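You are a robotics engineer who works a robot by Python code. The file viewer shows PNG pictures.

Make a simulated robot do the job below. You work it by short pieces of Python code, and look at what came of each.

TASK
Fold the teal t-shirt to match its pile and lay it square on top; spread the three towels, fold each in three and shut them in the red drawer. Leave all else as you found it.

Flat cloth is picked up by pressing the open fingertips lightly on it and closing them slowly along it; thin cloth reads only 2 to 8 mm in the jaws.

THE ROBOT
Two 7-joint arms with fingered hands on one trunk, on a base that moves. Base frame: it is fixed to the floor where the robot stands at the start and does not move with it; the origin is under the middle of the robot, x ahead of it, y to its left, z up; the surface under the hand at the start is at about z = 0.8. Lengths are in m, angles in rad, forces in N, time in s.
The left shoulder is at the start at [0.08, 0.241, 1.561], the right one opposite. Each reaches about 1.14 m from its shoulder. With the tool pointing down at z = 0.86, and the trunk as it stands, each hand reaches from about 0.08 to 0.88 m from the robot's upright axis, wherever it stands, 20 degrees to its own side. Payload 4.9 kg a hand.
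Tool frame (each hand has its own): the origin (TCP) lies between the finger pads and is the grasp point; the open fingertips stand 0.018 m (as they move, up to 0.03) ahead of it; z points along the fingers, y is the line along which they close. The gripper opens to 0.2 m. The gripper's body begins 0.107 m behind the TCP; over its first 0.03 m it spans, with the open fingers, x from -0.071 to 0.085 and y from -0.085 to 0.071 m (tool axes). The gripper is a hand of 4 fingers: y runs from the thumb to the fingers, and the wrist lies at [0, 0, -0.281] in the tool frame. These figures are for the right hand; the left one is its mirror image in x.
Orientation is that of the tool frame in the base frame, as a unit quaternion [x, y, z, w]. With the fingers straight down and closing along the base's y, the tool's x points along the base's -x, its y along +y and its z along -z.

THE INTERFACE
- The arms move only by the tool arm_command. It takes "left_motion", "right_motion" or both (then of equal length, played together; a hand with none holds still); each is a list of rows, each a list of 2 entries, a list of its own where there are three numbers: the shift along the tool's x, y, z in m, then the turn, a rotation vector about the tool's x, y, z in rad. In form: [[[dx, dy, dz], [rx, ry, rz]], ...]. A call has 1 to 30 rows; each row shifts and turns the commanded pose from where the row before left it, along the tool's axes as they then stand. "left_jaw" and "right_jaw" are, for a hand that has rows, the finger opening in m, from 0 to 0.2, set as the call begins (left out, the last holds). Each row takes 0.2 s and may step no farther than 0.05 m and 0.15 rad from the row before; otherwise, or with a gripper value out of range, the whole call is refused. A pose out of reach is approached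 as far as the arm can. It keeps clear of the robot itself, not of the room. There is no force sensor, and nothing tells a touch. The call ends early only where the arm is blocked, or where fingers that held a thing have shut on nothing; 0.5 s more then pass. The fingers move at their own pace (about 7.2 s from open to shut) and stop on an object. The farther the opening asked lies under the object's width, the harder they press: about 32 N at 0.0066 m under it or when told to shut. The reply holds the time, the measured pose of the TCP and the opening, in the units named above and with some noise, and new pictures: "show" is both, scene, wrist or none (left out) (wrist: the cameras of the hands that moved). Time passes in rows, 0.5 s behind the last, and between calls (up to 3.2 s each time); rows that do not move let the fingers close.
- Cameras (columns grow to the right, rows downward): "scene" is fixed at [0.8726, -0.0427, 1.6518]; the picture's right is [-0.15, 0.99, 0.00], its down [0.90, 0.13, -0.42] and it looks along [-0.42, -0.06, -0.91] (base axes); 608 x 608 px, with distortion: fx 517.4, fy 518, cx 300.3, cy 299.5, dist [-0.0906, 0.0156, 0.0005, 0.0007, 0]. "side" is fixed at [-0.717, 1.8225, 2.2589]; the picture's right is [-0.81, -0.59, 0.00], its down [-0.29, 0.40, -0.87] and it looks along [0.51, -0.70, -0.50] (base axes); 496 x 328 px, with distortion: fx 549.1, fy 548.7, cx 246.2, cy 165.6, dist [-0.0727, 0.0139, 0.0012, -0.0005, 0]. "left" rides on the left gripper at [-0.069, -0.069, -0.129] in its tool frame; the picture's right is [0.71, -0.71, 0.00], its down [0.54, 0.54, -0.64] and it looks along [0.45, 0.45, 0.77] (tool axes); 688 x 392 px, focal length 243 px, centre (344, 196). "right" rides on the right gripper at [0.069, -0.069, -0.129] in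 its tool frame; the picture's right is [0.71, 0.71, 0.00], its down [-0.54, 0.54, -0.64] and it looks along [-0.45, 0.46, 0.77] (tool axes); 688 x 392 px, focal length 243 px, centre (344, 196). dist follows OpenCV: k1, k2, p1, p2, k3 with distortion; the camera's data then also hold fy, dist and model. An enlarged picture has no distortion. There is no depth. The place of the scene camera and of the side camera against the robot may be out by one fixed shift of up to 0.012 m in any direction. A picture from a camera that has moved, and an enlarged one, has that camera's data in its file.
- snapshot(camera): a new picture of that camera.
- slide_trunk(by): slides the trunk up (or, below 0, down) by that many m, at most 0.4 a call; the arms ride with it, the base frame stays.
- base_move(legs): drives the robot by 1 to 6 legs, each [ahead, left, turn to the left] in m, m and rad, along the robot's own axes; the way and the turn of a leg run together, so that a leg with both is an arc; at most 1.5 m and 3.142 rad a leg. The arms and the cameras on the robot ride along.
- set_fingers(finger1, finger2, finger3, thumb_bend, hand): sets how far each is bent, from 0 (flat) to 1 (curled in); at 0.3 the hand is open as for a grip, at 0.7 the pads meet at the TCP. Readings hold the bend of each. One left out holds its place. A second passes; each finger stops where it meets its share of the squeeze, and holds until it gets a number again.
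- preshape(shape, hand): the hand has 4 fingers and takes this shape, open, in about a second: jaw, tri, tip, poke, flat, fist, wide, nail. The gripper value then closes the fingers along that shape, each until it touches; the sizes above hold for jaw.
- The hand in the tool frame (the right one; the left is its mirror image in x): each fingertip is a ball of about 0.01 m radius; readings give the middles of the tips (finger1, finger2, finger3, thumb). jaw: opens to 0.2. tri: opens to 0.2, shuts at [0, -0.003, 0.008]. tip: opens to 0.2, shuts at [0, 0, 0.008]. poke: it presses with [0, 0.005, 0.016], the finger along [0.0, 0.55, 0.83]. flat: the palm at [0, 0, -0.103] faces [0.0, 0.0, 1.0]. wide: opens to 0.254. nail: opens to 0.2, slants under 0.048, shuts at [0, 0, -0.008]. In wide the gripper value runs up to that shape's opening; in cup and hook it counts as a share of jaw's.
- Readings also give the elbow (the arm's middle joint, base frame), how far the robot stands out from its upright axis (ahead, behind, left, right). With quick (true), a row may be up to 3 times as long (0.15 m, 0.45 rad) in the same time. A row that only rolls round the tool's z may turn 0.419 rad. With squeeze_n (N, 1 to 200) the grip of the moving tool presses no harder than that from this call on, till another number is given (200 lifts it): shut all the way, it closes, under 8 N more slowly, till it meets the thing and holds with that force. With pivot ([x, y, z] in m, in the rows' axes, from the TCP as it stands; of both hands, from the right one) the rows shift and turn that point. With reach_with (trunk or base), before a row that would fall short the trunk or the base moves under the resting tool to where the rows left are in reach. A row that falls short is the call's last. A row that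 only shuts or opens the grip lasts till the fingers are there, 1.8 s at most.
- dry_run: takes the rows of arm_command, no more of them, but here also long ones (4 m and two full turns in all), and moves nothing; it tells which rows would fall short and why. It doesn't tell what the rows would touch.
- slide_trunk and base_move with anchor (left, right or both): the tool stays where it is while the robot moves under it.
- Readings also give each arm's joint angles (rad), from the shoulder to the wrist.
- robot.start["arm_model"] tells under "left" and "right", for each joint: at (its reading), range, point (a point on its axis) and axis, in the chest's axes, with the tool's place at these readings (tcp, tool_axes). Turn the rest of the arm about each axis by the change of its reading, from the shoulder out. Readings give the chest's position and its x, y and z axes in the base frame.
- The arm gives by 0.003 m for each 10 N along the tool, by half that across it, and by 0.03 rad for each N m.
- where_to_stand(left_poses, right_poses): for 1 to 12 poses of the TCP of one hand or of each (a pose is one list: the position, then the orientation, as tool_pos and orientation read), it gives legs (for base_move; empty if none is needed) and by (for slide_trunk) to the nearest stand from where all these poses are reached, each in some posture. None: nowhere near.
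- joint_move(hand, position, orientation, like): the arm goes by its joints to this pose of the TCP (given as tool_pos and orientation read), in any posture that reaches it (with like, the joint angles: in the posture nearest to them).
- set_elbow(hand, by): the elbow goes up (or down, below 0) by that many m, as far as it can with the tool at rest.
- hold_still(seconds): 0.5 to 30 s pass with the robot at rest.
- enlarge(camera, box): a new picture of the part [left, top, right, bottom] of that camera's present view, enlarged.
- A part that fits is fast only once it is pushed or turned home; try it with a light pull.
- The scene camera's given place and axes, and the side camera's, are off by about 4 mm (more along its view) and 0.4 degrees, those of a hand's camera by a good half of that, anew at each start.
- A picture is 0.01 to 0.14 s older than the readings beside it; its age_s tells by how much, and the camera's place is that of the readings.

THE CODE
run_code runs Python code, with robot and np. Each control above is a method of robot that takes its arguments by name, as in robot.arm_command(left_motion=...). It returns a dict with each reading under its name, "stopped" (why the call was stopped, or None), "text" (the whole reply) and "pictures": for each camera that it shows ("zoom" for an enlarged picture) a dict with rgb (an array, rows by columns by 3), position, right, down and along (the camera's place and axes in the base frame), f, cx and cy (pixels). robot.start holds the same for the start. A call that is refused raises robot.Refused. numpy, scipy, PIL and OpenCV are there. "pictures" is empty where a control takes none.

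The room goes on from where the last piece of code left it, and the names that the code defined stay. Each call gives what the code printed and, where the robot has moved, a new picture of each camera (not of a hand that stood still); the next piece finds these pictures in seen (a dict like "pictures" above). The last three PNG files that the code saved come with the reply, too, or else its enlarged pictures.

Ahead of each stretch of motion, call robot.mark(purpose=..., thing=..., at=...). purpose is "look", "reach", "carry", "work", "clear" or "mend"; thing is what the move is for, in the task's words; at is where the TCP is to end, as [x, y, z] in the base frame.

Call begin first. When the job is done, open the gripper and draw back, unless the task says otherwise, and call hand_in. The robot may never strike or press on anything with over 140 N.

Request:
begin()

```text
The code runs in /workdir/runs/start0.
time_s: 0.0
left_tool_pos: [0.6705, 0.2142, 1.0042]
left_orientation: [0.0, 1.0, 0.001, -0.001]
left_width: 0.1999
left_shape: jaw
left_bend: [0.3, 0.3, 0.3, 0.3]
left_fingertips: [[-0.1104, 0.0001, 0.0087], [0.0004, 0.11, 0.0089], [0.1096, -0.0008, 0.0083], [0.0001, -0.11, 0.0085]]
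left_joint angles: [-0.927, 0.82, 1.454, 1.644, -0.82, -1.703, 0.953]
left_elbow: [0.311, 0.002, 1.26]
right_tool_pos: [0.6783, -0.3628, 1.0269]
right_orientation: [0.001, 1.0, 0.001, 0.0]
right_width: 0.1999
right_shape: jaw
right_bend: [0.3, 0.3, 0.3, 0.3]
right_fingertips: [[0.1087, 0.0002, 0.0073], [0.0002, 0.1084, 0.0085], [-0.1085, -0.0005, 0.0077], [0.0005, -0.1104, 0.0084]]
right_joint angles: [1.04, 0.867, -1.415, 1.616, 0.864, -1.716, -1.105]
right_elbow: [0.29, -0.518, 1.277]
trunk travel left (down, up): [-0.579, 0.261]
robot x, y, heading: [0.0012, 0.0047, -0.001]
stands out: [0.8, 0.3, 0.35, 0.61]
chest position: [0.0069, -0.0029, 1.5613]
chest axes: [[1.0, -0.0001, -0.0044], [0.0001, 1.0, 0.0019], [0.0044, -0.0019, 1.0]]
at 0 s; pictures: scene, right, left, side
```

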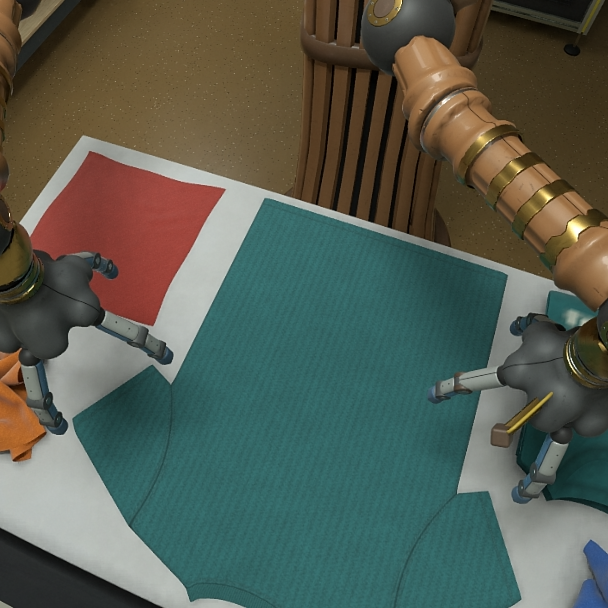

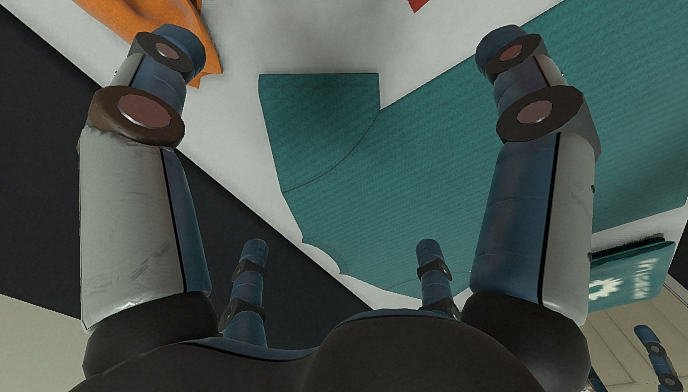

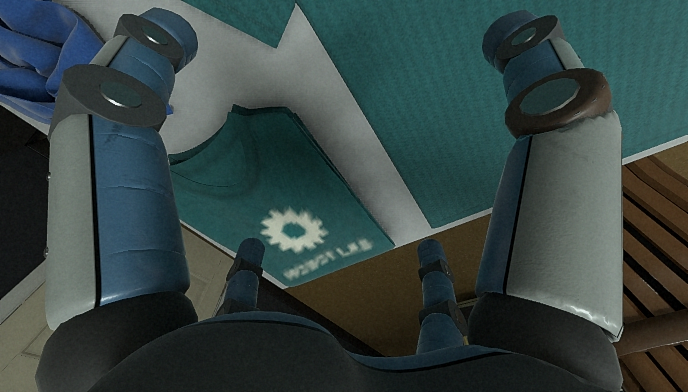

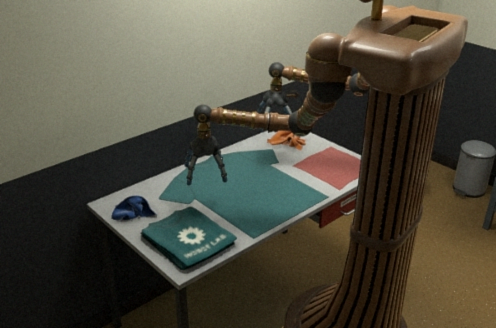

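```python
import json, os
from PIL import Image
print(robot.start.keys())
for k,v in robot.start.items():
    if k not in('pictures','text'): print(k, v)
for k,v in robot.start['pictures'].items():
    print(k,{a:(b if a!='rgb' else b.shape) for a,b in v.items()})
r=robot.enlarge(camera='side',box=[70,110,390,320])
z=r['pictures']['zoom']; print({a:(b if a!='rgb' else b.shape) for a,b in z.items()})
r=robot.enlarge(camera='side',box=[280,150,390,250])
r=robot.enlarge(camera='side',box=[90,180,250,290])
```

```text
dict_keys(['stopped', 'text', 'time_s', 'left_tool_pos', 'left_orientation', 'left_width', 'left_shape', 'left_bend', 'left_fingertips', 'left_joint angles', 'left_elbow', 'right_tool_pos', 'right_orientation', 'right_width', 'right_shape', 'right_bend', 'right_fingertips', 'right_joint angles', 'right_elbow', 'trunk travel left (down, up)', 'robot x, y, heading', 'stands out', 'chest position', 'chest axes', 'pictures', 'arm_model'])
stopped None
time_s 0.0
left_tool_pos [0.6705, 0.2142, 1.0042]
left_orientation [0.0, 1.0, 0.001, -0.001]
left_width 0.1999
left_shape jaw
left_bend [0.3, 0.3, 0.3, 0.3]
left_fingertips [[-0.1104, 0.0001, 0.0087], [0.0004, 0.11, 0.0089], [0.1096, -0.0008, 0.0083], [0.0001, -0.11, 0.0085]]
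left_joint angles [-0.927, 0.82, 1.454, 1.644, -0.82, -1.703, 0.953]
left_elbow [0.311, 0.002, 1.26]
right_tool_pos [0.6783, -0.3628, 1.0269]
right_orientation [0.001, 1.0, 0.001, 0.0]
right_width 0.1999
right_shape jaw
right_bend [0.3, 0.3, 0.3, 0.3]
right_fingertips [[0.1087, 0.0002, 0.0073], [0.0002, 0.1084, 0.0085], [-0.1085, -0.0005, 0.0077], [0.0005, -0.1104, 0.0084]]
right_joint angles [1.04, 0.867, -1.415, 1.616, 0.864, -1.716, -1.105]
right_elbow [0.29, -0.518, 1.277]
trunk travel left (down, up) [-0.579, 0.261]
robot x, y, heading [0.0012, 0.0047, -0.001]
stands out [0.8, 0.3, 0.35, 0.61]
chest position [0.0069, -0.0029, 1.5613]
chest axes [[1.0, -0.0001, -0.0044], [0.0001, 1.0, 0.0019], [0.0044, -0.0019, 1.0]]
arm_model {'left': {'at': [-0.92625, 0.81978, 1.45403, 1.6441, -0.81996, -1.70431, 0.95312], 'range': [[-1.8675, 1.8675], [-1.15192, 2.16421], [-2.56563, 2.56563], [0.03491, 2.56563], [-2.86234, 2.86234], [-2.00713, 2.00713], [-3.00197, 3.00197]], 'point': [[0.0726, 0.244, 0.1103], [0.0731, 0.2438, 0.0], [0.1324, 0.1653, -0.0911], [0.3057, 0.004, -0.3001], [0.4331, 0.0574, -0.3097], [0.6595, 0.2187, -0.2712], [0.66, 0.2186, -0.3412]], 'axis': [[-0.0044, 0.0019, 1.0], [-0.7994, -0.6008, -0.0024], [-0.4423, 0.5856, 0.6793], [0.3109, -0.6104, 0.7286], [-0.8067, -0.5748, -0.1374], [0.5796, -0.8149, 0.0065], [-0.0073, 0.0028, 1.0]], 'slides': [False, False, False, False, False, False, False], 'tcp': [0.6615, 0.218, -0.5519], 'tool_axes': [[-1.0, -0.0005, -0.0073], [-0.0005, 1.0, -0.0028], [0.0073, -0.0028, -1.0]]}, 'right': {'at': [1.03934, 0.8676, -1.41581, 1.6167, 0.86481, -1.71514, -1.1041], 'range': [[-1.8675, 1.8675], [-1.15192, 2.16421], [-2.56563, 2.56563], [0.03491, 2.56563], [-2.86234, 2.86234], [-2.00713, 2.00713], [-3.00197, 3.00197]], 'point': [[0.0726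, -0.2378, 0.1112], [0.0731, -0.238, 0.0009], [0.1253, -0.3264, -0.0854], [0.2846, -0.5155, -0.2819], [0.419, -0.4832, -0.2884], [0.6669, -0.3584, -0.2463], [0.6675, -0.3585, -0.3163]], 'axis': [[0.0044, -0.0019, -1.0], [-0.8621, -0.5067, -0.0029], [0.3894, -0.6588, -0.6437], [0.1874, -0.6275, 0.7557], [0.883, 0.4446, 0.1503], [0.449, -0.8935, 0.0052], [0.0082, -0.0018, -1.0]], 'slides': [False, False, False, False, False, False, False], 'tcp': [0.6692, -0.3589, -0.527], 'tool_axes': [[-1.0, 0.001, -0.0082], [0.001, 1.0, -0.0017], [0.0082, -0.0018, -1.0]]}}
scene {'position': array([ 0.8726, -0.0427,  1.6518]), 'right': array([-0.1452,  0.9894,  0.    ]), 'down': array([ 0.8967,  0.1316, -0.4227]), 'along': array([-0.4182, -0.0614, -0.9063]), 'f': 517.4, 'cx': 300.3, 'cy': 299.5, 'fy': 518.0, 'dist': array([-0.0906,  0.0156,  0.0005,  0.0007,  0.    ]), 'model': 'radial', 'age_s': 0.123, 'rgb': (608, 608, 3)}
right {'position': array([ 0.6091, -0.4326,  1.1548]), 'right': array([-0.7072,  0.707 ,  0.0019]), 'down': array([0.5418, 0.5403, 0.6438]), 'along': array([ 0.4542,  0.4563, -0.7651]), 'f': 243.0, 'cx': 344.0, 'cy': 196.0, 'age_s': 0.032, 'rgb': (392, 688, 3)}
left {'position': array([0.7395, 0.1443, 1.1331]), 'right': array([-7.058e-01, -7.084e-01,  4.000e-04]), 'down': array([-0.5416,  0.5399,  0.6443]), 'along': array([-0.4566,  0.4546, -0.7648]), 'f': 243.0, 'cx': 344.0, 'cy': 196.0, 'age_s': 0.04, 'rgb': (392, 688, 3)}
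side {'position': array([-0.717 ,  1.8225,  2.2589]), 'right': array([-0.8093, -0.5874,  0.    ]), 'down': array([-0.2928,  0.4035, -0.8669]), 'along': array([ 0.5092, -0.7016, -0.4985]), 'f': 549.1, 'cx': 246.2, 'cy': 165.6, 'fy': 548.7, 'dist': array([-0.0727,  0.0139,  0.0012, -0.0005,  0.    ]), 'model': 'radial', 'age_s': 0.089, 'rgb': (328, 496, 3)}
{'position': array([-0.717 ,  1.8225,  2.2589]), 'right': array([-0.8093, -0.5874,  0.    ]), 'down': array([-0.2928,  0.4035, -0.8669]), 'along': array([ 0.5092, -0.7016, -0.4985]), 'f': 838.4, 'cx': 273.1, 'cy': 85.6, 'age_s': 0.089, 'rgb': (324, 496, 3)}
at 0 s; pictures: 002_zoom.png, 003_zoom.png, 004_zoom.png
```

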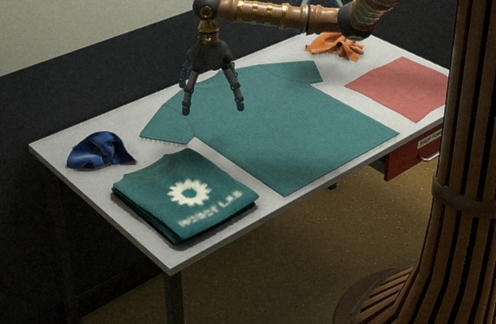

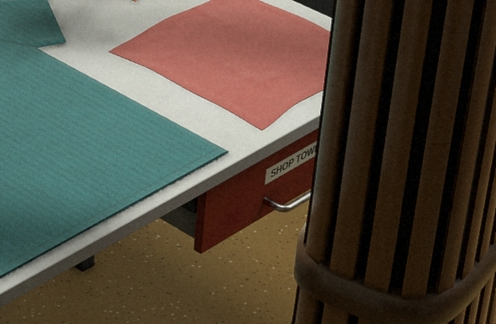

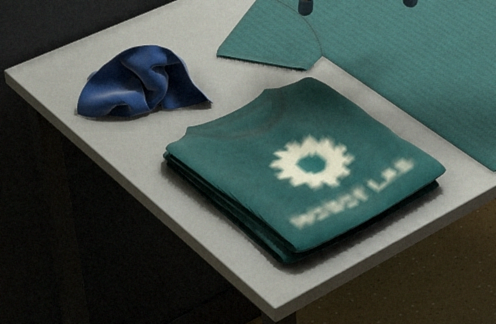

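```python
import cv2
from scipy.spatial.transform import Rotation as Rot
def proj(c,P):
    P=np.asarray(P,float); d=P-np.asarray(c['position'])
    x=d@c['right']; y=d@c['down']; z=d@c['along']
    x=x/z; y=y/z
    if 'dist' in c and c['dist'] is not None:
        k1,k2,p1,p2,k3=c['dist']; r2=x*x+y*y
        f=1+k1*r2+k2*r2**2+k3*r2**3
        x,y=x*f+2*p1*x*y+p2*(r2+2*x*x), y*f+p1*(r2+2*y*y)+2*p2*x*y
    u=c['f']*x+c['cx']; v=c.get('fy',c['f'])*y+c['cy']
    u=np.where(z>0.01,u,-1e4)
    return np.stack([u,v],-1)
def ray(c,uv):
    u,v=uv
    x=(u-c['cx'])/c['f']; y=(v-c['cy'])/c.get('fy',c['f'])
    if 'dist' in c and c['dist'] is not None:
        p=cv2.undistortPointsIter(np.array([[[x,y]]],float),np.eye(3),np.array(c['dist'],float),None,None,(3,50,1e-9))[0,0]; x,y=p
    d=x*np.asarray(c['right'])+y*np.asarray(c['down'])+np.asarray(c['along'])
    return d/np.linalg.norm(d)
def bp(c,uv,z):
    d=ray(c,uv); o=np.asarray(c['position']); return o+d*(z-o[2])/d[2]
def tri(*obs):
    A=np.zeros((3,3));b=np.zeros(3)
    for c,uv in obs:
        d=ray(c,uv);M=np.eye(3)-np.outer(d,d);A+=M;b+=M@np.asarray(c['position'])
    p=np.linalg.solve(A,b)
    return p,[round(float(np.linalg.norm(np.cross(p-np.asarray(c['position']),ray(c,uv)))),4) for c,uv in obs]
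def ortho(c,z,xr=(0.1,1.2),yr=(-0.9,0.9),s=600,grid=True):
    # image up=+x, left=+y
    xs=np.arange(xr[1],xr[0],-1/s); ys=np.arange(yr[1],yr[0],-1/s)
    X,Y=np.meshgrid(xs,ys,indexing='ij'); P=np.stack([X,Y,np.full_like(X,z)],-1)
    uv=proj(c,P).astype(np.float32)
    d=P-np.asarray(c['position']); cs=(d@c['along'])/np.linalg.norm(d,axis=-1)
    uv[cs<0.45]=-1e3
    im=cv2.remap(np.ascontiguousarray(c['rgb']),uv[...,0],uv[...,1],cv2.INTER_CUBIC)
    if grid:
        im=im.copy()
        for x in np.arange(np.ceil(xr[0]*10)/10,xr[1],0.1):
            r=int(round((xr[1]-x)*s)); ov=im.copy(); cv2.line(ov,(0,r),(im.shape[1],r),(255,255,0),1); im=cv2.addWeighted(ov,.3,im,.7,0); cv2.putText(im,f'{x:.1f}',(2,r-2),0,0.4,(255,255,0),1)
        for y in np.arange(np.ceil(yr[0]*10)/10,yr[1],0.1):
            r=int(round((yr[1]-y)*s)); ov=im.copy(); cv2.line(ov,(r,0),(r,im.shape[0]),(255,255,0),1); im=cv2.addWeighted(ov,.3,im,.7,0); cv2.putText(im,f'{y:.1f}',(r+2,12),0,0.4,(255,255,0),1)
    return im
def save(im,name): Image.fromarray(im).save(name)
S0=robot.start['pictures']
np.set_printoptions(precision=4,suppress=True)
print(tri((S0['scene'],(265,198)),(S0['side'],(331,197))))
print(tri((S0['scene'],(507,274)),(S0['side'],(254,238)),(S0['left'],(432,228))))
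print(tri((S0['scene'],(153,365)),(S0['right'],(379,73))))
print(tri((S0['scene'],(73,419)),(S0['right'],(259,74))))
print(tri((S0['scene'],(488,491)),(S0['left'],(277,48))))
print(tri((S0['scene'],(457,493)),(S0['left'],(296,3))))
save(ortho(S0['scene'],0.8),'o1.png');save(ortho(S0['side'],0.8),'o2.png')
```

```text
(array([ 0.2606, -0.2095,  0.8022]), [0.0091, 0.0091])
(array([0.3708, 0.2721, 0.8099]), [0.0053, 0.0033, 0.0025])
(array([ 0.6362, -0.3377,  0.7891]), [0.0011, 0.0011])
(array([ 0.7523, -0.4521,  0.7886]), [0.0018, 0.0018])
(array([0.7618, 0.2486, 0.7689]), [0.0032, 0.0032])
(array([0.7723, 0.1922, 0.7883]), [0.0038, 0.0038])
at 0 s; pictures: o1.png, o2.png
```

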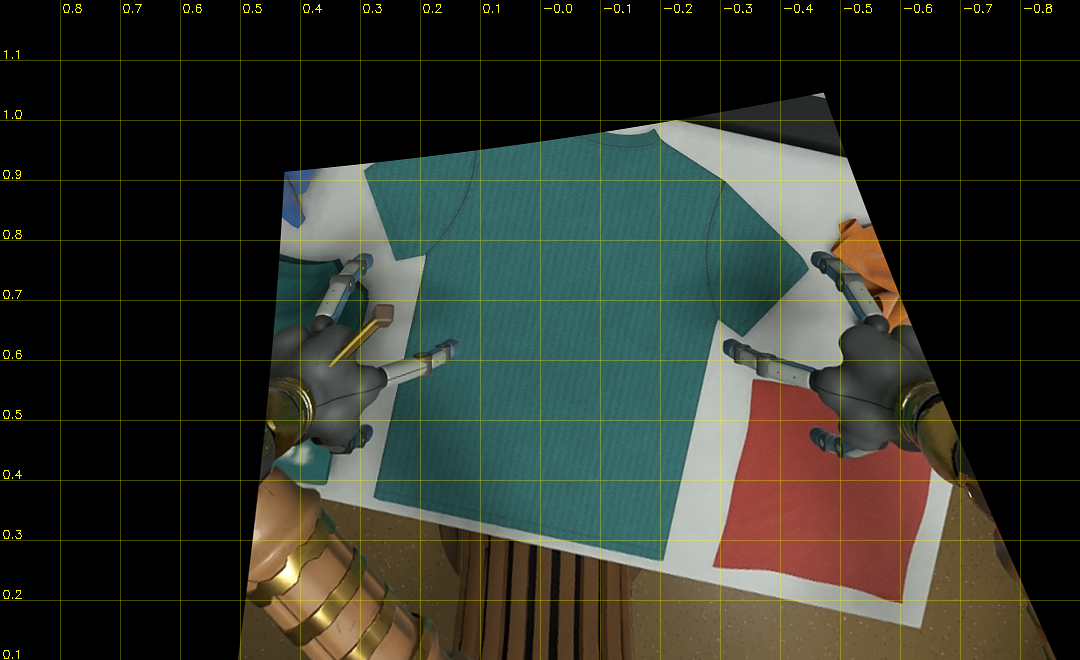

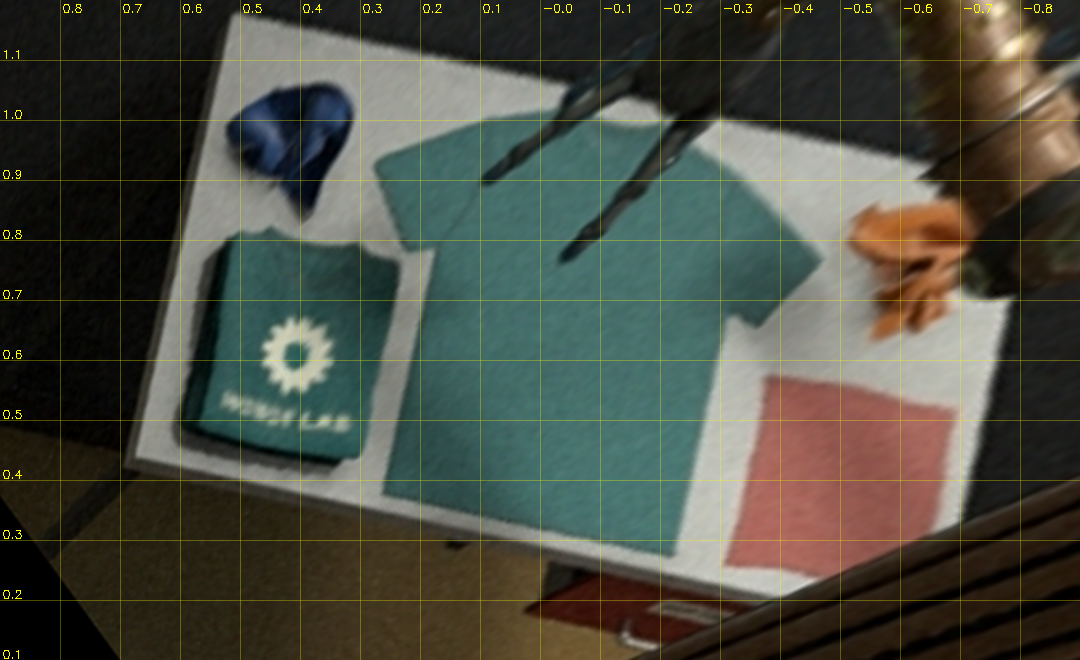

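```python
Z={}
def zoom(cam,box):
    return robot.enlarge(camera=cam,box=list(box))['pictures']['zoom']
Z['pileL']=zoom('left',[150,80,450,300])
Z['colR']=zoom('right',[230,50,480,320])
Z['pileS']=zoom('side',[135,198,245,278])
for k,v in Z.items(): print(k,v['rgb'].shape,v['f'],v['cx'],v['cy'])
```

```text
pileL (392, 688, 3) 432.9 422.4 206.7
colR (392, 688, 3) 352.7 328.0 212.0
pileS (324, 496, 3) 2210.3 475.2 -130.8
at 0 s; pictures: 005_zoom.png, 006_zoom.png, 007_zoom.png
```

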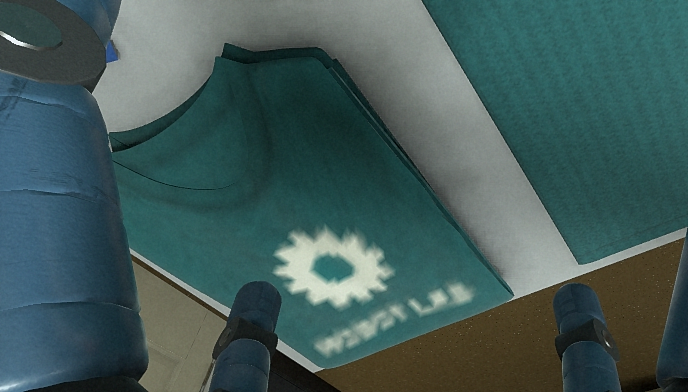

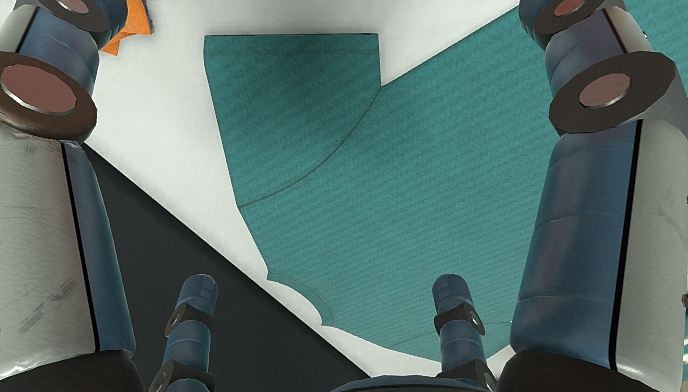

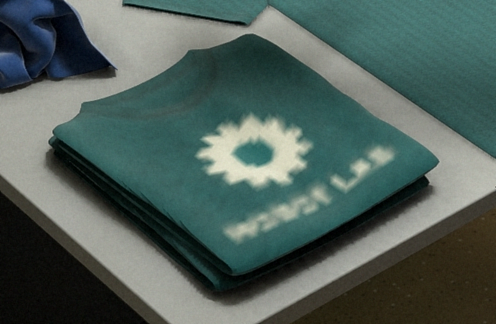

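```python
Z['sc1']=zoom('scene',[40,330,240,608])
Z['sc2']=zoom('scene',[420,240,608,608])
Z['sc3']=zoom('scene',[20,120,300,340])
```

```text
at 0 s; pictures: 008_zoom.png, 009_zoom.png, 010_zoom.png
```

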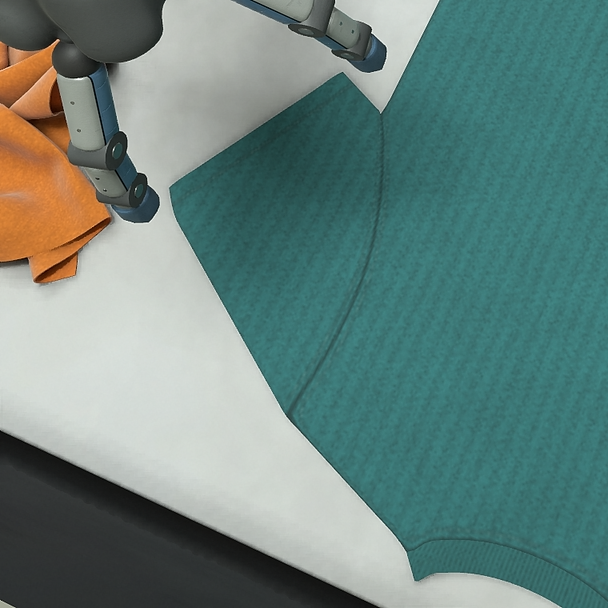

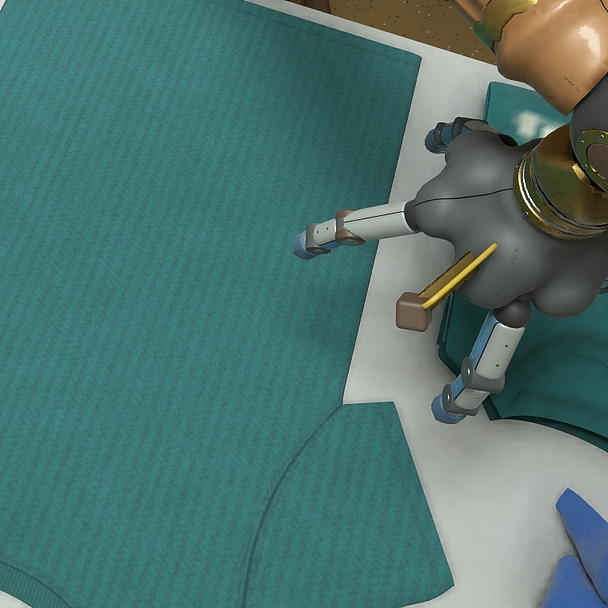

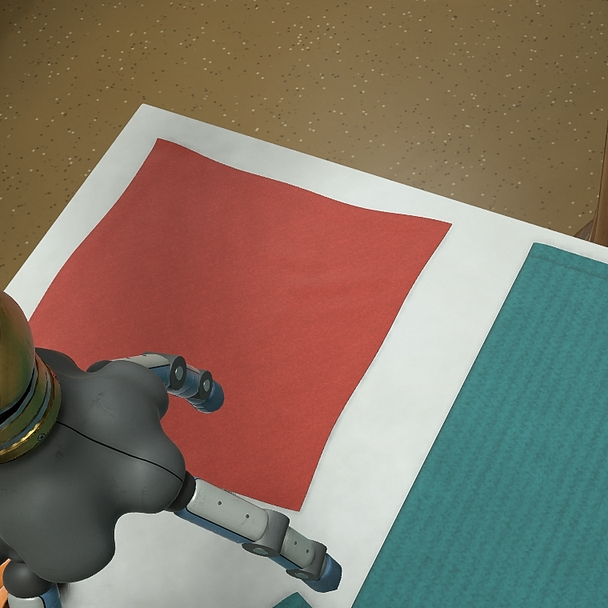

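```python
prs=[('Rsleeve low',(Z['sc1'],(344,72)),(Z['colR'],(378,33))),
('Rsleeve tip',(Z['sc1'],(169,188)),(Z['colR'],(204,35))),
('R armpit',(Z['sc1'],(381,112)),(Z['colR'],(381,87))),
('R shoulder',(Z['sc1'],(287,416)),(Z['colR'],(238,207))),
('R neck',(Z['sc1'],(416,582)),(Z['colR'],(267,280))),
('L hem',(Z['sc2'],(421,57)),(Z['pileL'],(579,264))),
('L armpit',(Z['sc2'],(343,404)),(S0['left'],(296.5,2))),
('L sleeve low',(Z['sc2'],(394,402)),(S0['left'],(277,48))),
('red corner',(Z['sc3'],(300,511)),(S0['right'],(416,13))),
('pile fr',(Z['sc2'],(490,82)),(Z['pileL'],(513,296)),(Z['pileS'],(439,161))),
('pile neckR',(Z['sc2'],(497,417)),(Z['pileL'],(217,57)),(Z['pileS'],(190,50))),
('pile neckL',(Z['pileL'],(112,152)),(Z['pileS'],(80,103))),
('pile fl',(Z['pileL'],(322,369)),(Z['pileS'],(233,275))),
('pile shR',(Z['pileL'],(318,56)),(Z['pileS'],(250,33))),
]
for n,*o in prs: print(n,*tri(*o))
```

```text
Rsleeve low [ 0.6359 -0.3381  0.7888] [0.0003, 0.0003]
Rsleeve tip [ 0.7523 -0.4526  0.7902] [0.0016, 0.0016]
R armpit [ 0.6661 -0.2974  0.7928] [0.0002, 0.0002]
R shoulder [ 0.8996 -0.3079  0.7955] [0.0004, 0.0004]
R neck [ 0.9876 -0.1889  0.7983] [0.0001, 0.0001]
L hem [0.3908 0.2654 0.8311] [0.0011, 0.0011]
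L armpit [0.7725 0.1912 0.7915] [0.0044, 0.0044]
L sleeve low [0.762  0.2491 0.7687] [0.0037, 0.0037]
red corner [ 0.5626 -0.3569  0.786 ] [0.0018, 0.0018]
pile fr [0.4086 0.3399 0.836 ] [0.0054, 0.0039, 0.0022]
pile neckR [0.7651 0.3316 0.826 ] [0.0044, 0.0052, 0.0013]
pile neckL [0.7884 0.4767 0.8242] [0.0068, 0.0068]
pile fl [0.4594 0.6064 0.8382] [0.001, 0.001]
pile shR [0.7148 0.2776 0.8399] [0.0055, 0.0055]
at 0 s; pictures: none, as the robot has not moved
```

```python
Z['edgeR']=zoom('right',[570,180,688,320])
Z['edgeL']=zoom('left',[260,0,480,260])
for z in (0.785,0.795,0.805):
    print(z,'hemL scene',bp(Z['sc2'],(421,57),z),'left',bp(Z['pileL'],(579,264),z))
    print(z,'armpitL scene',bp(Z['sc2'],(343,404),z),'left',bp(S0['left'],(296.5,2),z))
    print(z,'sleeveR scene',bp(Z['sc1'],(344,72),z),'right',bp(Z['colR'],(378,33),z))
```

```text
0.785 hemL scene [0.3635 0.2839 0.785 ] left [0.338  0.2825 0.785 ]
0.785 armpitL scene [0.7743 0.1967 0.785 ] left [0.7705 0.1884 0.785 ]
0.785 sleeveR scene [ 0.6352 -0.3396  0.785 ] right [ 0.6359 -0.337   0.785 ]
0.795 hemL scene [0.3694 0.2802 0.795 ] left [0.3495 0.2786 0.795 ]
0.795 armpitL scene [0.7755 0.1939 0.795 ] left [0.7696 0.1871 0.795 ]
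0.795 sleeveR scene [ 0.6379 -0.3361  0.795 ] right [ 0.6351 -0.3395  0.795 ]
0.805 hemL scene [0.3753 0.2764 0.805 ] left [0.3611 0.2746 0.805 ]
0.805 armpitL scene [0.7766 0.1912 0.805 ] left [0.7687 0.1859 0.805 ]
0.805 sleeveR scene [ 0.6406 -0.3327  0.805 ] right [ 0.6344 -0.3421  0.805 ]
at 0 s; pictures: 011_zoom.png, 012_zoom.png
```

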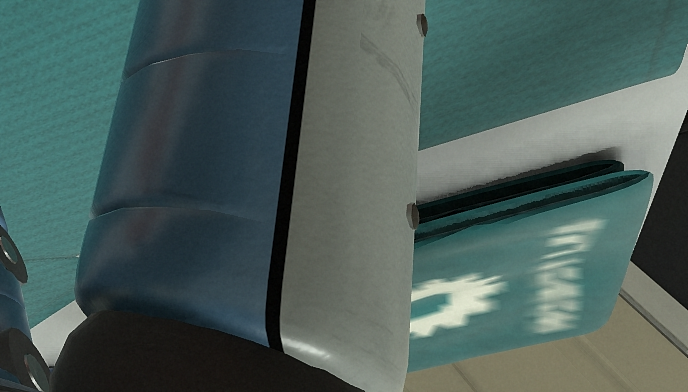

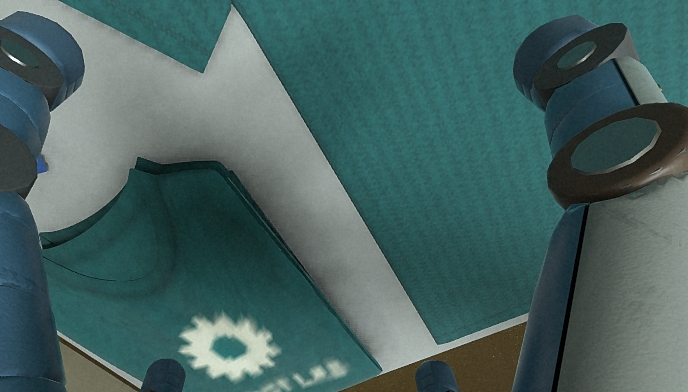

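```python
print(tri((Z['edgeR'],(678,73)),(Z['edgeL'],(438,345))))
print(tri((Z['edgeR'],(678,73)),(Z['sc2'],(421,57))))
print('pile corner',tri((Z['edgeR'],(651,173)),(Z['edgeL'],(383,372))), tri((Z['edgeR'],(651,173)),(Z['sc2'],(490,82))))
print('pile fl',tri((Z['edgeR'],(603,328)),(Z['pileL'],(322,369))))
ZT=0.795
c0=bp(Z['sc3'],(142,103),ZT); c1=bp(Z['sc2'],(495,65),ZT); c2=bp(Z['sc3'],(607,248),ZT)
print(c0,c1,c2)
th=np.arctan2(c1[0]-c0[0],c1[1]-c0[1]); print(np.degrees(th))
hl=bp(Z['sc2'],(421,57),ZT); hr=bp(Z['sc3'],(533,242),ZT)
print('hem angle',np.degrees(np.arctan2(hl[0]-hr[0],hl[1]-hr[1])),np.linalg.norm(hl-hr))
# table frame: b = away from robot, a = to the left; origin at middle of hem
EB=np.array([np.cos(th),-np.sin(th),0]); EA=np.array([np.sin(th),np.cos(th),0]); O=(hl+hr)/2; O[2]=0
def T(P): d=np.asarray(P)-O; return np.array([d@EB,d@EA,d[2]])
def W(b,a,z): return O+b*EB+a*EA+np.array([0,0,z])
print('O',O)
for n,c,uv in [('hemL',Z['sc2'],(421,57)),('hemR',Z['sc3'],(533,242)),('armL',Z['sc2'],(343,404)),('armR',Z['sc1'],(381,112)),('slLlow',Z['sc2'],(394,402)),('slRlow',Z['sc1'],(344,72)),('slLtip',Z['sc2'],(454,586)),('slRtip',Z['sc1'],(169,188)),('shR',Z['sc1'],(287,416)),('neckR',Z['sc1'],(416,582)),('tab',Z['sc3'],(142,103)),('tabfar',Z['sc1'],(0,420)),('tabfar',Z['sc1'],(370,604)),
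  ('red1',Z['sc3'],(158,138)),('red2',Z['sc3'],(452,224)),('red3',Z['sc3'],(300,511))]:
    print(n,T(bp(c,uv,ZT)))
print('neckL',T(bp(Z['colR'],(322,325),ZT)),'neckR',T(bp(Z['colR'],(267,280),ZT)))
print('robot',T([0,0,0]))
for z in (0.83,0.84):
  for n,c,uv in [('pfr',Z['sc2'],(490,82)),('pfr',Z['pileL'],(513,296)),('pfl',Z['pileL'],(322,369)),('pshR',Z['pileL'],(318,56)),('pneckR',Z['pileL'],(217,57)),('pneckR',Z['sc2'],(497,417)),('pneckL',Z['pileL'],(112,152)),('S fr',Z['pileS'],(439,161)),('S fl',Z['pileS'],(233,275)),('S shL',Z['pileS'],(53,129)),('S shR',Z['pileS'],(250,33))]:
    print(z,n,T(bp(c,uv,z)))
```

```text
(array([0.3602, 0.2746, 0.8029]), [0.0026, 0.0026])
(array([0.3639, 0.2806, 0.7954]), [0.0049, 0.0049])
pile corner (array([0.4004, 0.3408, 0.8318]), [0.0036, 0.0036]) (array([0.4039, 0.3467, 0.8246]), [0.0035, 0.0035])
pile fl (array([0.4547, 0.6172, 0.8303]), [0.0016, 0.0016])
[ 0.1498 -0.636   0.795 ] [0.3675 0.3672 0.795 ] [ 0.2597 -0.1341  0.795 ]
12.242863893026374
hem angle 12.333291364294361 0.4974506073234235
O [0.3163 0.0372 0.    ]
hemL [0.0004 0.2487 0.795 ]
hemR [-0.0004 -0.2487  0.795 ]
armL [0.4155 0.2506 0.795 ]
armR [ 0.4134 -0.2521  0.795 ]
slLlow [0.3959 0.2976 0.795 ]
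slRlow [ 0.3935 -0.2966  0.795 ]
slLtip [0.5327 0.381  0.795 ]
slRtip [ 0.529  -0.3826  0.795 ]
shR [ 0.643  -0.2135  0.795 ]
neckR [ 0.7044 -0.079   0.795 ]
tab [-0.0199 -0.6931  0.795 ]
tabfar [ 0.7193 -0.4089  0.795 ]
tabfar [ 0.7273 -0.1028  0.795 ]
red1 [ 0.0147 -0.6538  0.795 ]
red2 [ 0.0076 -0.3306  0.795 ]
red3 [ 0.3286 -0.3292  0.795 ]
neckL [0.7041 0.0788 0.795 ] neckR [ 0.707  -0.0757  0.795 ]
robot [-0.3012 -0.1034  0.    ]
0.83 pfr [0.0276 0.3194 0.83  ]
0.83 pfr [0.0127 0.3174 0.83  ]
0.83 pfl [0.0093 0.5984 0.83  ]
0.83 pshR [0.3332 0.3191 0.83  ]
0.83 pneckR [0.3713 0.3798 0.83  ]
0.83 pneckR [0.3815 0.3811 0.83  ]
0.83 pneckL [0.3643 0.5163 0.83  ]
0.83 S fr [0.0296 0.3097 0.83  ]
0.83 S fl [0.0265 0.5806 0.83  ]
0.83 S shL [0.349  0.5827 0.83  ]
0.83 S shR [0.3554 0.3142 0.83  ]
0.84 pfr [0.0341 0.316  0.84  ]
0.84 pfr [0.0252 0.3134 0.84  ]
0.84 pfl [0.0219 0.585  0.84  ]
0.84 pshR [0.3351 0.315  0.84  ]
0.84 pneckR [0.3719 0.3737 0.84  ]
0.84 pneckR [0.3837 0.377  0.84  ]
0.84 pneckL [0.3651 0.5057 0.84  ]
0.84 S fr [0.0197 0.3182 0.84  ]
0.84 S fl [0.0166 0.5872 0.84  ]
0.84 S shL [0.3368 0.5893 0.84  ]
0.84 S shR [0.3432 0.3227 0.84  ]
at 0 s; pictures: none, as the robot has not moved
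```

```python
from scipy.optimize import least_squares
AM=robot.start['arm_model']
def fk(h,q):
    m=AM[h]; R=np.eye(3); t=np.zeros(3); pts=[]
    for i in range(7):
        p=np.array(m['point'][i]); a=np.array(m['axis'][i]); a=a/np.linalg.norm(a)
        pts.append(R@p+t)
        Ri=Rot.from_rotvec(a*(q[i]-m['at'][i])).as_matrix()
        t=R@(p-Ri@p)+t; R=R@Ri
    return R@np.array(m['tcp'])+t, R@np.array(m['tool_axes']).T, np.array(pts)
def chest(b,a,hd,z):
    # heading hd relative to table
    R=Rot.from_euler('z',hd-th).as_matrix(); return W(b,a,z)+R@np.array([0.006,-0.003,0]),R
def ik(h,P,Rt,ch,q0,wq=0.02):
    cp,cR=ch; p=cR.T@(P-cp); Rl=cR.T@Rt; rg=np.array(AM[h]['range'])
    def f(q):
        a,b,_=fk(h,q); return np.r_[(a-p)*10,Rot.from_matrix(b@Rl.T).as_rotvec()*3,wq*(q-q0)]
    s=least_squares(f,np.clip(q0,rg[:,0]+.02,rg[:,1]-.02),bounds=(rg[:,0]+.01,rg[:,1]-.01))
    a,b,pts=fk(h,s.x)
    return s.x,np.linalg.norm(a-p),pts@cR.T+cp
def Rtool(yaw=0,ta=0,tb=0):
    # yaw (deg) about vertical rel. to table (0: closing along a); ta: fingers lean toward +a; tb: fingers lean toward +b
    R0=np.diag([-1.,1,-1])
    return Rot.from_rotvec(EB*np.radians(ta)).as_matrix()@Rot.from_rotvec(-EA*np.radians(tb)).as_matrix()@Rot.from_euler('z',np.radians(yaw)-th).as_matrix()@R0
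print(Rtool(0,20,0)[:,2]@EA,Rtool(0,0,20)[:,2]@EB)
print('cart wheel',T(bp(S0['scene'],(572,52),0)),'shelf',T(bp(S0['scene'],(18,88),0)),T(bp(S0['scene'],(85,15),0)))
print('bin',T(bp(S0['side'],(470,195),0)),'post',T(bp(S0['side'],(488,225),0)))
print('base rim',T(bp(S0['scene'],(450,245),0.05)),T(bp(S0['scene'],(287,194),0.05)))
zs=zoom('side',[305,180,365,235]); Z['dr']=zs
for b in (-0.02,-0.03):
  for uv in [(331,200),(321,214),(321,228)]:
    d=ray(S0['side'],uv);o=S0['side']['position']; t=(b-T(o)[0])/(d@EB); print(b,uv,T(o+t*d))
```

```text
0.34202014332566866 0.3420201433256686
cart wheel [-1.8496  0.53    0.    ] shelf [-0.7076 -1.8239  0.    ] [-1.2575 -1.8023  0.    ]
bin [ 0.0665 -2.0678  0.    ] post [-0.2174 -1.8031  0.    ]
base rim [-0.5333  0.2082  0.05  ] [-0.5337 -0.4252  0.05  ]
-0.02 (331, 200) [-0.02   -0.2435  0.8037]
-0.02 (321, 214) [-0.02   -0.1765  0.7532]
-0.02 (321, 228) [-0.02   -0.1856  0.666 ]
-0.03 (331, 200) [-0.03   -0.2305  0.8144]
-0.03 (321, 214) [-0.03   -0.1641  0.7642]
-0.03 (321, 228) [-0.03   -0.1731  0.6777]
at 0 s; pictures: 013_zoom.png
```

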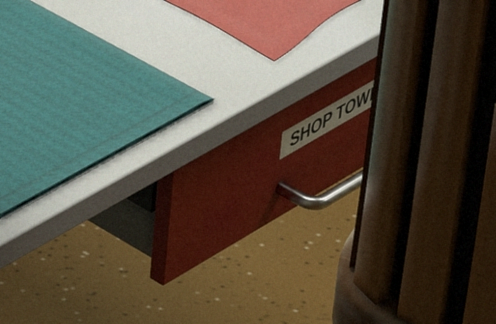

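```python
def segd(p,q,r,s):
    t=np.linspace(0,1,15)[:,None]; A=p+(q-p)*t; B=r+(s-r)*t
    return np.linalg.norm(A[:,None]-B[None],axis=-1).min()
def armsegs(pts,P): return [(pts[1],pts[3]),(pts[3],pts[5]),(pts[5],P)]
def clear(pl,Pl,pr,Pr): return min(segd(*s,*t) for s in armsegs(pl,Pl) for t in armsegs(pr,Pr))
qR0=np.array(AM['right']['at']); qL0=qR0*np.array([1,1,-1,1,-1,1,-1])
print(fk('left',qL0)[0],fk('left',qL0)[2][3]); 
for sg in ([1,1,1,1,1,1,1],[1,1,1,1,1,1,-1]):
    print(fk('left',qR0*np.array(sg))[0],fk('left',qR0*np.array(sg))[2][3],fk('left',qR0*np.array(sg))[1].round(2).tolist())
print(fk('right',qR0)[0],fk('right',qR0)[2][3])
```

```text
[-0.1087  0.8198 -0.5326] [ 0.214   0.5616 -0.2842]
[ 0.6691  0.3627 -0.5285] [ 0.2845  0.5201 -0.2839] [[1.0, 0.0, 0.01], [0.0, -1.0, -0.0], [0.01, 0.0, -1.0]]
[ 0.6691  0.3627 -0.5285] [ 0.2845  0.5201 -0.2839] [[-0.6, 0.8, 0.01], [0.8, 0.6, -0.0], [-0.01, 0.01, -1.0]]
[ 0.6692 -0.3589 -0.527 ] [ 0.2846 -0.5155 -0.2819]
at 0 s; pictures: none, as the robot has not moved
```

```python
def evalfold(st,paths,q0s,verbose=True):
    ch=chest(st[0],st[1],np.radians(st[2]),st[3]); qs=dict(q0s); out=[]
    for i in range(len(paths['left'])):
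        r={}
        for h in('left','right'):
            P,Rt=paths[h][i]; q,e,pts=ik(h,P,Rt,ch,qs[h]); qs[h]=q; r[h]=(q,e,pts,P)
        c=clear(r['left'][2],r['left'][3],r['right'][2],r['right'][3])
        if verbose: print(i,'clr %.3f'%c,*['%s e%.3f q%s el%s'%(h[0],r[h][1],r[h][0].round(2),T(r[h][2][3]).round(2)) for h in r])
    return qs
qLo=qR0.copy(); qLo[6]=2.04
def arc(b,a0,a1,h,yaw0,yaw1,tilt,n=5,z0=0.815,z1=0.83):
    o=[]
    for s in np.linspace(0,1,n):
        ph=np.pi*s; o.append((W(b,(a0+a1)/2+(a0-a1)/2*np.cos(ph),z0+(z1-z0)*s+h*np.sin(ph)),Rtool(yaw0+(yaw1-yaw0)*s,tilt*s)))
    return o
for st in [(-0.31,0.02,35,1.40),(-0.31,0.05,25,1.40),(-0.31,-0.03,35,1.34)]:
    print(st)
    evalfold(st,{'left':arc(0.025,0.21,0.075,0.06,0,0,-25),'right':arc(0.52,0.335,-0.05,0.17,0,0,-25)},{'left':qLo,'right':qR0})
```

```text
(-0.31, 0.02, 35, 1.4)
0 clr 0.301 l e0.000 q[ 0.69  0.58 -1.86  2.07  0.58 -1.84  2.35] el[-0.28  0.48  1.02] r e0.000 q[ 0.29  1.05 -1.19  0.67  0.96 -1.39 -0.62] el[0.26 0.03 1.19]
1 clr 0.350 l e0.000 q[ 0.69  0.56 -1.76  2.14  0.68 -1.88  2.35] el[-0.28  0.47  1.02] r e0.000 q[ 0.48  1.12 -1.23  1.04  0.96 -1.71 -0.5 ] el[ 0.29 -0.04  1.22]
2 clr 0.383 l e0.000 q[ 0.63  0.5  -1.7   2.16  0.73 -1.87  2.38] el[-0.27  0.45  1.01] r e0.000 q[ 0.75  1.13 -1.28  1.35  0.97 -1.92 -0.49] el[ 0.3  -0.15  1.22]
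3 clr 0.405 l e0.000 q[ 0.63  0.44 -1.72  2.12  0.74 -1.78  2.36] el[-0.28  0.42  0.99] r e0.000 q[ 0.99  1.08 -1.43  1.47  0.9  -1.93 -0.57] el[ 0.28 -0.24  1.2 ]
4 clr 0.431 l e0.000 q[ 0.75  0.42 -1.84  2.04  0.78 -1.62  2.29] el[-0.31  0.42  0.99] r e0.000 q[ 1.02  1.   -1.58  1.32  0.77 -1.79 -0.63] el[ 0.26 -0.24  1.16]
(-0.31, 0.05, 25, 1.4)
0 clr 0.260 l e0.000 q[ 0.87  0.59 -1.99  2.15  0.56 -1.84  2.48] el[-0.24  0.52  1.02] r e0.000 q[-0.04  1.14 -1.17  0.31  1.07 -1.28 -0.8 ] el[0.21 0.09 1.23]
1 clr 0.336 l e0.000 q[ 0.88  0.56 -1.9   2.23  0.65 -1.88  2.48] el[-0.24  0.51  1.01] r e0.000 q[ 0.25  1.18 -1.25  0.88  1.01 -1.65 -0.57] el[ 0.27 -0.02  1.24]
2 clr 0.381 l e0.000 q[ 0.83  0.49 -1.84  2.24  0.69 -1.87  2.49] el[-0.24  0.48  1.  ] r e0.000 q[ 0.54  1.18 -1.31  1.23  1.01 -1.86 -0.54] el[ 0.28 -0.14  1.24]
3 clr 0.407 l e0.000 q[ 0.84  0.44 -1.87  2.2   0.69 -1.76  2.48] el[-0.25  0.46  0.99] r e0.000 q[ 0.77  1.13 -1.44  1.36  0.94 -1.87 -0.61] el[ 0.26 -0.23  1.22]
4 clr 0.428 l e0.000 q[ 0.95  0.45 -2.    2.12  0.73 -1.57  2.42] el[-0.27  0.47  0.99] r e0.000 q[ 0.78  1.05 -1.58  1.2   0.82 -1.73 -0.66] el[ 0.24 -0.23  1.18]
(-0.31, -0.03, 35, 1.34)
0 clr 0.298 l e0.000 q[ 0.73  0.66 -1.77  2.17  0.7  -1.93  2.33] el[-0.28  0.46  0.98] r e0.000 q[ 0.18  1.15 -1.16  0.57  1.01 -1.43 -0.62] el[0.26 0.03 1.18]
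1 clr 0.355 l e0.000 q[ 0.7   0.64 -1.65  2.23  0.82 -1.97  2.35] el[-0.28  0.46  0.98] r e0.000 q[ 0.36  1.22 -1.19  0.93  1.02 -1.75 -0.49] el[ 0.3  -0.04  1.21]
2 clr 0.397 l e0.000 q[ 0.64  0.59 -1.58  2.25  0.88 -1.96  2.4 ] el[-0.26  0.44  0.97] r e0.000 q[ 0.64  1.22 -1.24  1.28  1.04 -1.97 -0.45] el[ 0.32 -0.15  1.2 ]
3 clr 0.419 l e0.000 q[ 0.64  0.52 -1.61  2.22  0.88 -1.88  2.39] el[-0.27  0.41  0.95] r e0.000 q[ 0.89  1.16 -1.37  1.45  0.99 -2.   -0.51] el[ 0.3  -0.25  1.17]
4 clr 0.445 l e0.000 q[ 0.77  0.48 -1.73  2.15  0.88 -1.74  2.29] el[-0.3   0.4   0.94] r e0.000 q[ 0.93  1.08 -1.54  1.35  0.86 -1.88 -0.56] el[ 0.28 -0.27  1.13]
at 0 s; pictures: none, as the robot has not moved
```

```python
LAST=robot.start; CMD={}
def meas(h,r=None):
    r=r or LAST; return np.array(r[h+'_tool_pos'],float),Rot.from_quat(r[h+'_orientation']).as_matrix()
def sync(hs=('left','right')):
    for h in hs: CMD[h]=meas(h)
def upd(r,s=False):
    global LAST; LAST=r
    if r.get('stopped'): print('STOPPED:',r['stopped'])
    if s: sync()
    return r
def tipsT(h):
    P,R=meas(h); return np.array([T(P+R@np.array(t)) for t in LAST[h+'_fingertips']])
def stand():
    x,y,hd=LAST['robot x, y, heading']; t=T([x,y,0]); return t[0],t[1],np.degrees(hd+th),LAST['chest position'][2]
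def rep(hs=('left','right')):
    print('t',LAST['time_s'],'stand',np.round(stand(),3))
    for h in hs:
        P,R=meas(h); d=P-CMD[h][0]
        print(h,'T',T(P),'err(b,a,z)',np.array([d@EB,d@EA,d[2]]),'rot err %.3f'%Rot.from_matrix(R@CMD[h][1].T).magnitude(),'w',LAST[h+'_width'],'bend',LAST[h+'_bend'],'q',LAST[h+'_joint angles'],'el',T(LAST[h+'_elbow']).round(2))
def drive(b,a,hd,**kw):
    x,y,h0=LAST['robot x, y, heading']; d=W(b,a,0)-np.array([x,y,0]); dh=np.radians(hd)-th-h0
    # leg is an arc: body-frame way, turned together
    c,s=np.cos(h0),np.sin(h0); dl=np.array([c*d[0]+s*d[1],-s*d[0]+c*d[1]])
    if abs(dh)>1e-3:
        V=np.array([[np.sin(dh),-(1-np.cos(dh))],[1-np.cos(dh),np.sin(dh)]])/dh; dl=np.linalg.solve(V,dl)
    return upd(robot.base_move(legs=[[float(dl[0]),float(dl[1]),float(dh)]],**kw),True)
def mark(p,t,P): robot.mark(purpose=p,thing=t,at=[round(float(x),3) for x in P])
sync()
mark('reach','teal t-shirt',W(0.52,0.335,0.82))
r=drive(-0.32,0.03,30); print(r['text'][:300]); rep()
r=upd(robot.preshape(shape='tip',hand='right')); print(r['right_fingertips'],r['right_bend'],r['right_width'])
```

```text
time_s: 2.0
left_tool_pos: [0.5798, 0.542, 1.0043]
left_orientation: [-0.156, 0.988, 0.0, -0.002]
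left_width: 0.1999
left_shape: jaw
left_bend: [0.3, 0.3, 0.3, 0.3]
left_fingertips: [[-0.1104, 0.0001, 0.0087], [0.0004, 0.11, 0.0089], [0.1096, -0.0008, 0.0083], [0.0001, -0.11, 0.0085]]
left_joint ang
t 2.0 stand [-0.323  0.026 30.119  1.561]
left T [0.1505 0.5492 1.0043] err(b,a,z) [0. 0. 0.] rot err 0.000 w 0.1999 bend [0.3, 0.3, 0.3, 0.3] q [-0.927, 0.82, 1.454, 1.644, -0.822, -1.705, 0.955] el [-0.05  0.18  1.26]
right T [0.4475 0.0544 1.0271] err(b,a,z) [0. 0. 0.] rot err 0.000 w 0.1999 bend [0.3, 0.3, 0.3, 0.3] q [1.04, 0.867, -1.415, 1.616, 0.866, -1.716, -1.107] el [ 0.19 -0.28  1.28]
[[0.1424, -0.0003, -0.0108], [0.0002, 0.1084, 0.0085], [-0.1435, 0.0002, -0.011], [0.0005, -0.1104, 0.0084]] [0.0, 0.3, 0.0, 0.3] 0.1999
at 3 s; pictures: scene, right, left, side
```

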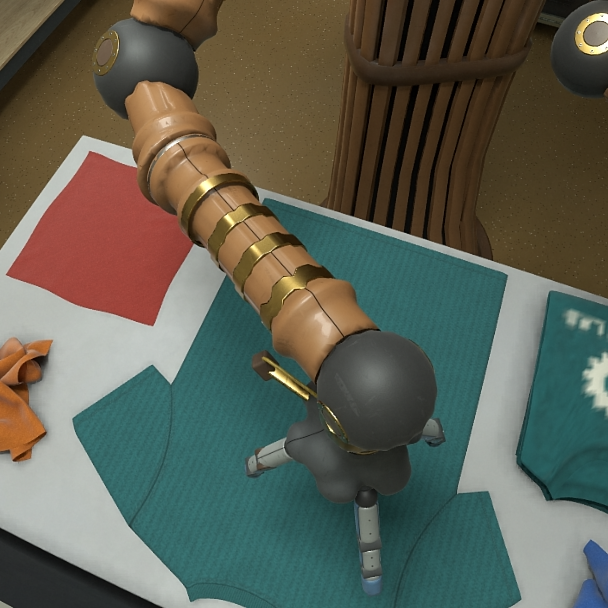

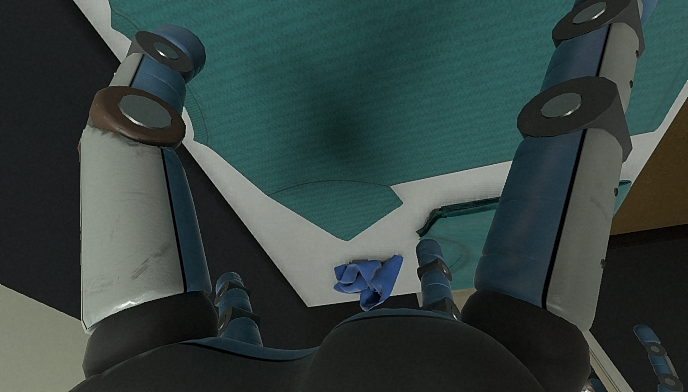

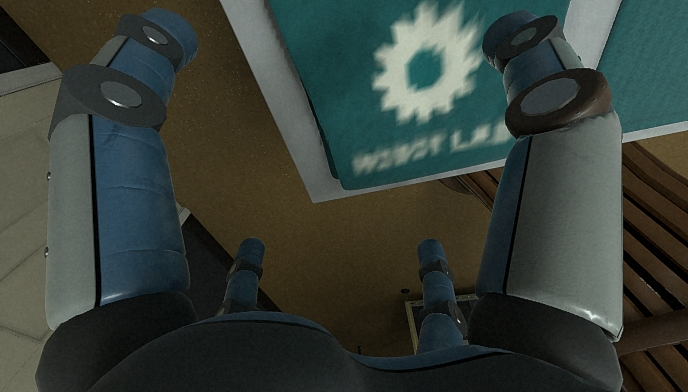

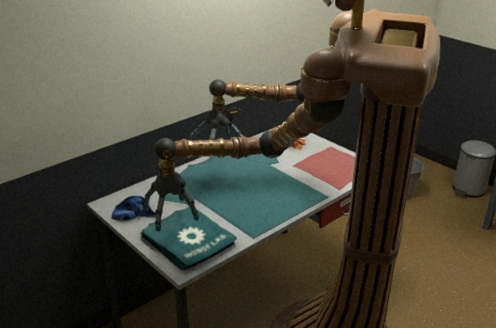

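```python
def orthoT(c,z,br=(-0.1,0.8),ar=(-0.75,0.75),s=700,grid=True,step=0.1):
    bs=np.arange(br[1],br[0],-1/s); As=np.arange(ar[1],ar[0],-1/s)
    B,A=np.meshgrid(bs,As,indexing='ij'); P=O+B[...,None]*EB+A[...,None]*EA; P[...,2]=z
    uv=proj(c,P).astype(np.float32)
    d=P-np.asarray(c['position']); cs=(d@c['along'])/np.linalg.norm(d,axis=-1)
    uv[cs<0.45]=-1e3
    im=cv2.remap(np.ascontiguousarray(c['rgb']),uv[...,0],uv[...,1],cv2.INTER_CUBIC)
    if grid:
        ov=im.copy()
        for x in np.arange(np.ceil(br[0]/step)*step,br[1],step):
            r=int(round((br[1]-x)*s)); cv2.line(ov,(0,r),(im.shape[1],r),(255,255,0),1)
        for y in np.arange(np.ceil(ar[0]/step)*step,ar[1],step):
            r=int(round((ar[1]-y)*s)); cv2.line(ov,(r,0),(r,im.shape[0]),(255,255,0),1)
        im=cv2.addWeighted(ov,.25,im,.75,0)
        for x in np.arange(np.ceil(br[0]/step)*step,br[1],step):
            cv2.putText(im,f'{x:.2f}',(2,int(round((br[1]-x)*s))-2),0,0.4,(255,255,0),1)
        for y in np.arange(np.ceil(ar[0]/step)*step,ar[1],step):
            cv2.putText(im,f'{y:.2f}',(int(round((ar[1]-y)*s))+2,12),0,0.4,(255,255,0),1)
    return im
S1=dict(seen)
save(orthoT(S1['scene'],0.797),'o1.png'); save(orthoT(S1['right'],0.797),'o2.png'); save(np.hstack([orthoT(S1['left'],0.835,(-0.1,0.45),(0.25,0.75),900),orthoT(S0['left'],0.835,(-0.1,0.45),(0.25,0.75),900)]),'o3.png')
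print('armL',tri((S1['right'],(392,186)),(S0['left'],(296.5,2))))
print('slL',tri((S1['right'],(403,203)),(S0['left'],(277,48))))
print('hemL',tri((S1['right'],(655,131)),(Z['edgeL'],(438,345))))
print('tabcorner',T(bp(S1['left'],(313,203),0.797)),T(bp(S1['right'],(306,307),0.797)))
print('pile fl',tri((S1['left'],(343,188)),(Z['pileL'],(322,369))), T(bp(S1['left'],(343,188),0.835)))
```

```text
armL (array([0.767 , 0.1857, 0.8065]), [0.0015, 0.0015])
slL (array([0.7597, 0.2349, 0.8062]), [0.0011, 0.0011])
hemL (array([0.3645, 0.2733, 0.8058]), [0.0032, 0.0032])
tabcorner [-0.0305  0.6542  0.797 ] [0.7302 0.6557 0.797 ]
pile fl (array([0.4637, 0.6006, 0.8425]), [0.0003, 0.0003]) [0.0187 0.5833 0.835 ]
at 3 s; pictures: o1.png, o2.png, o3.png
```

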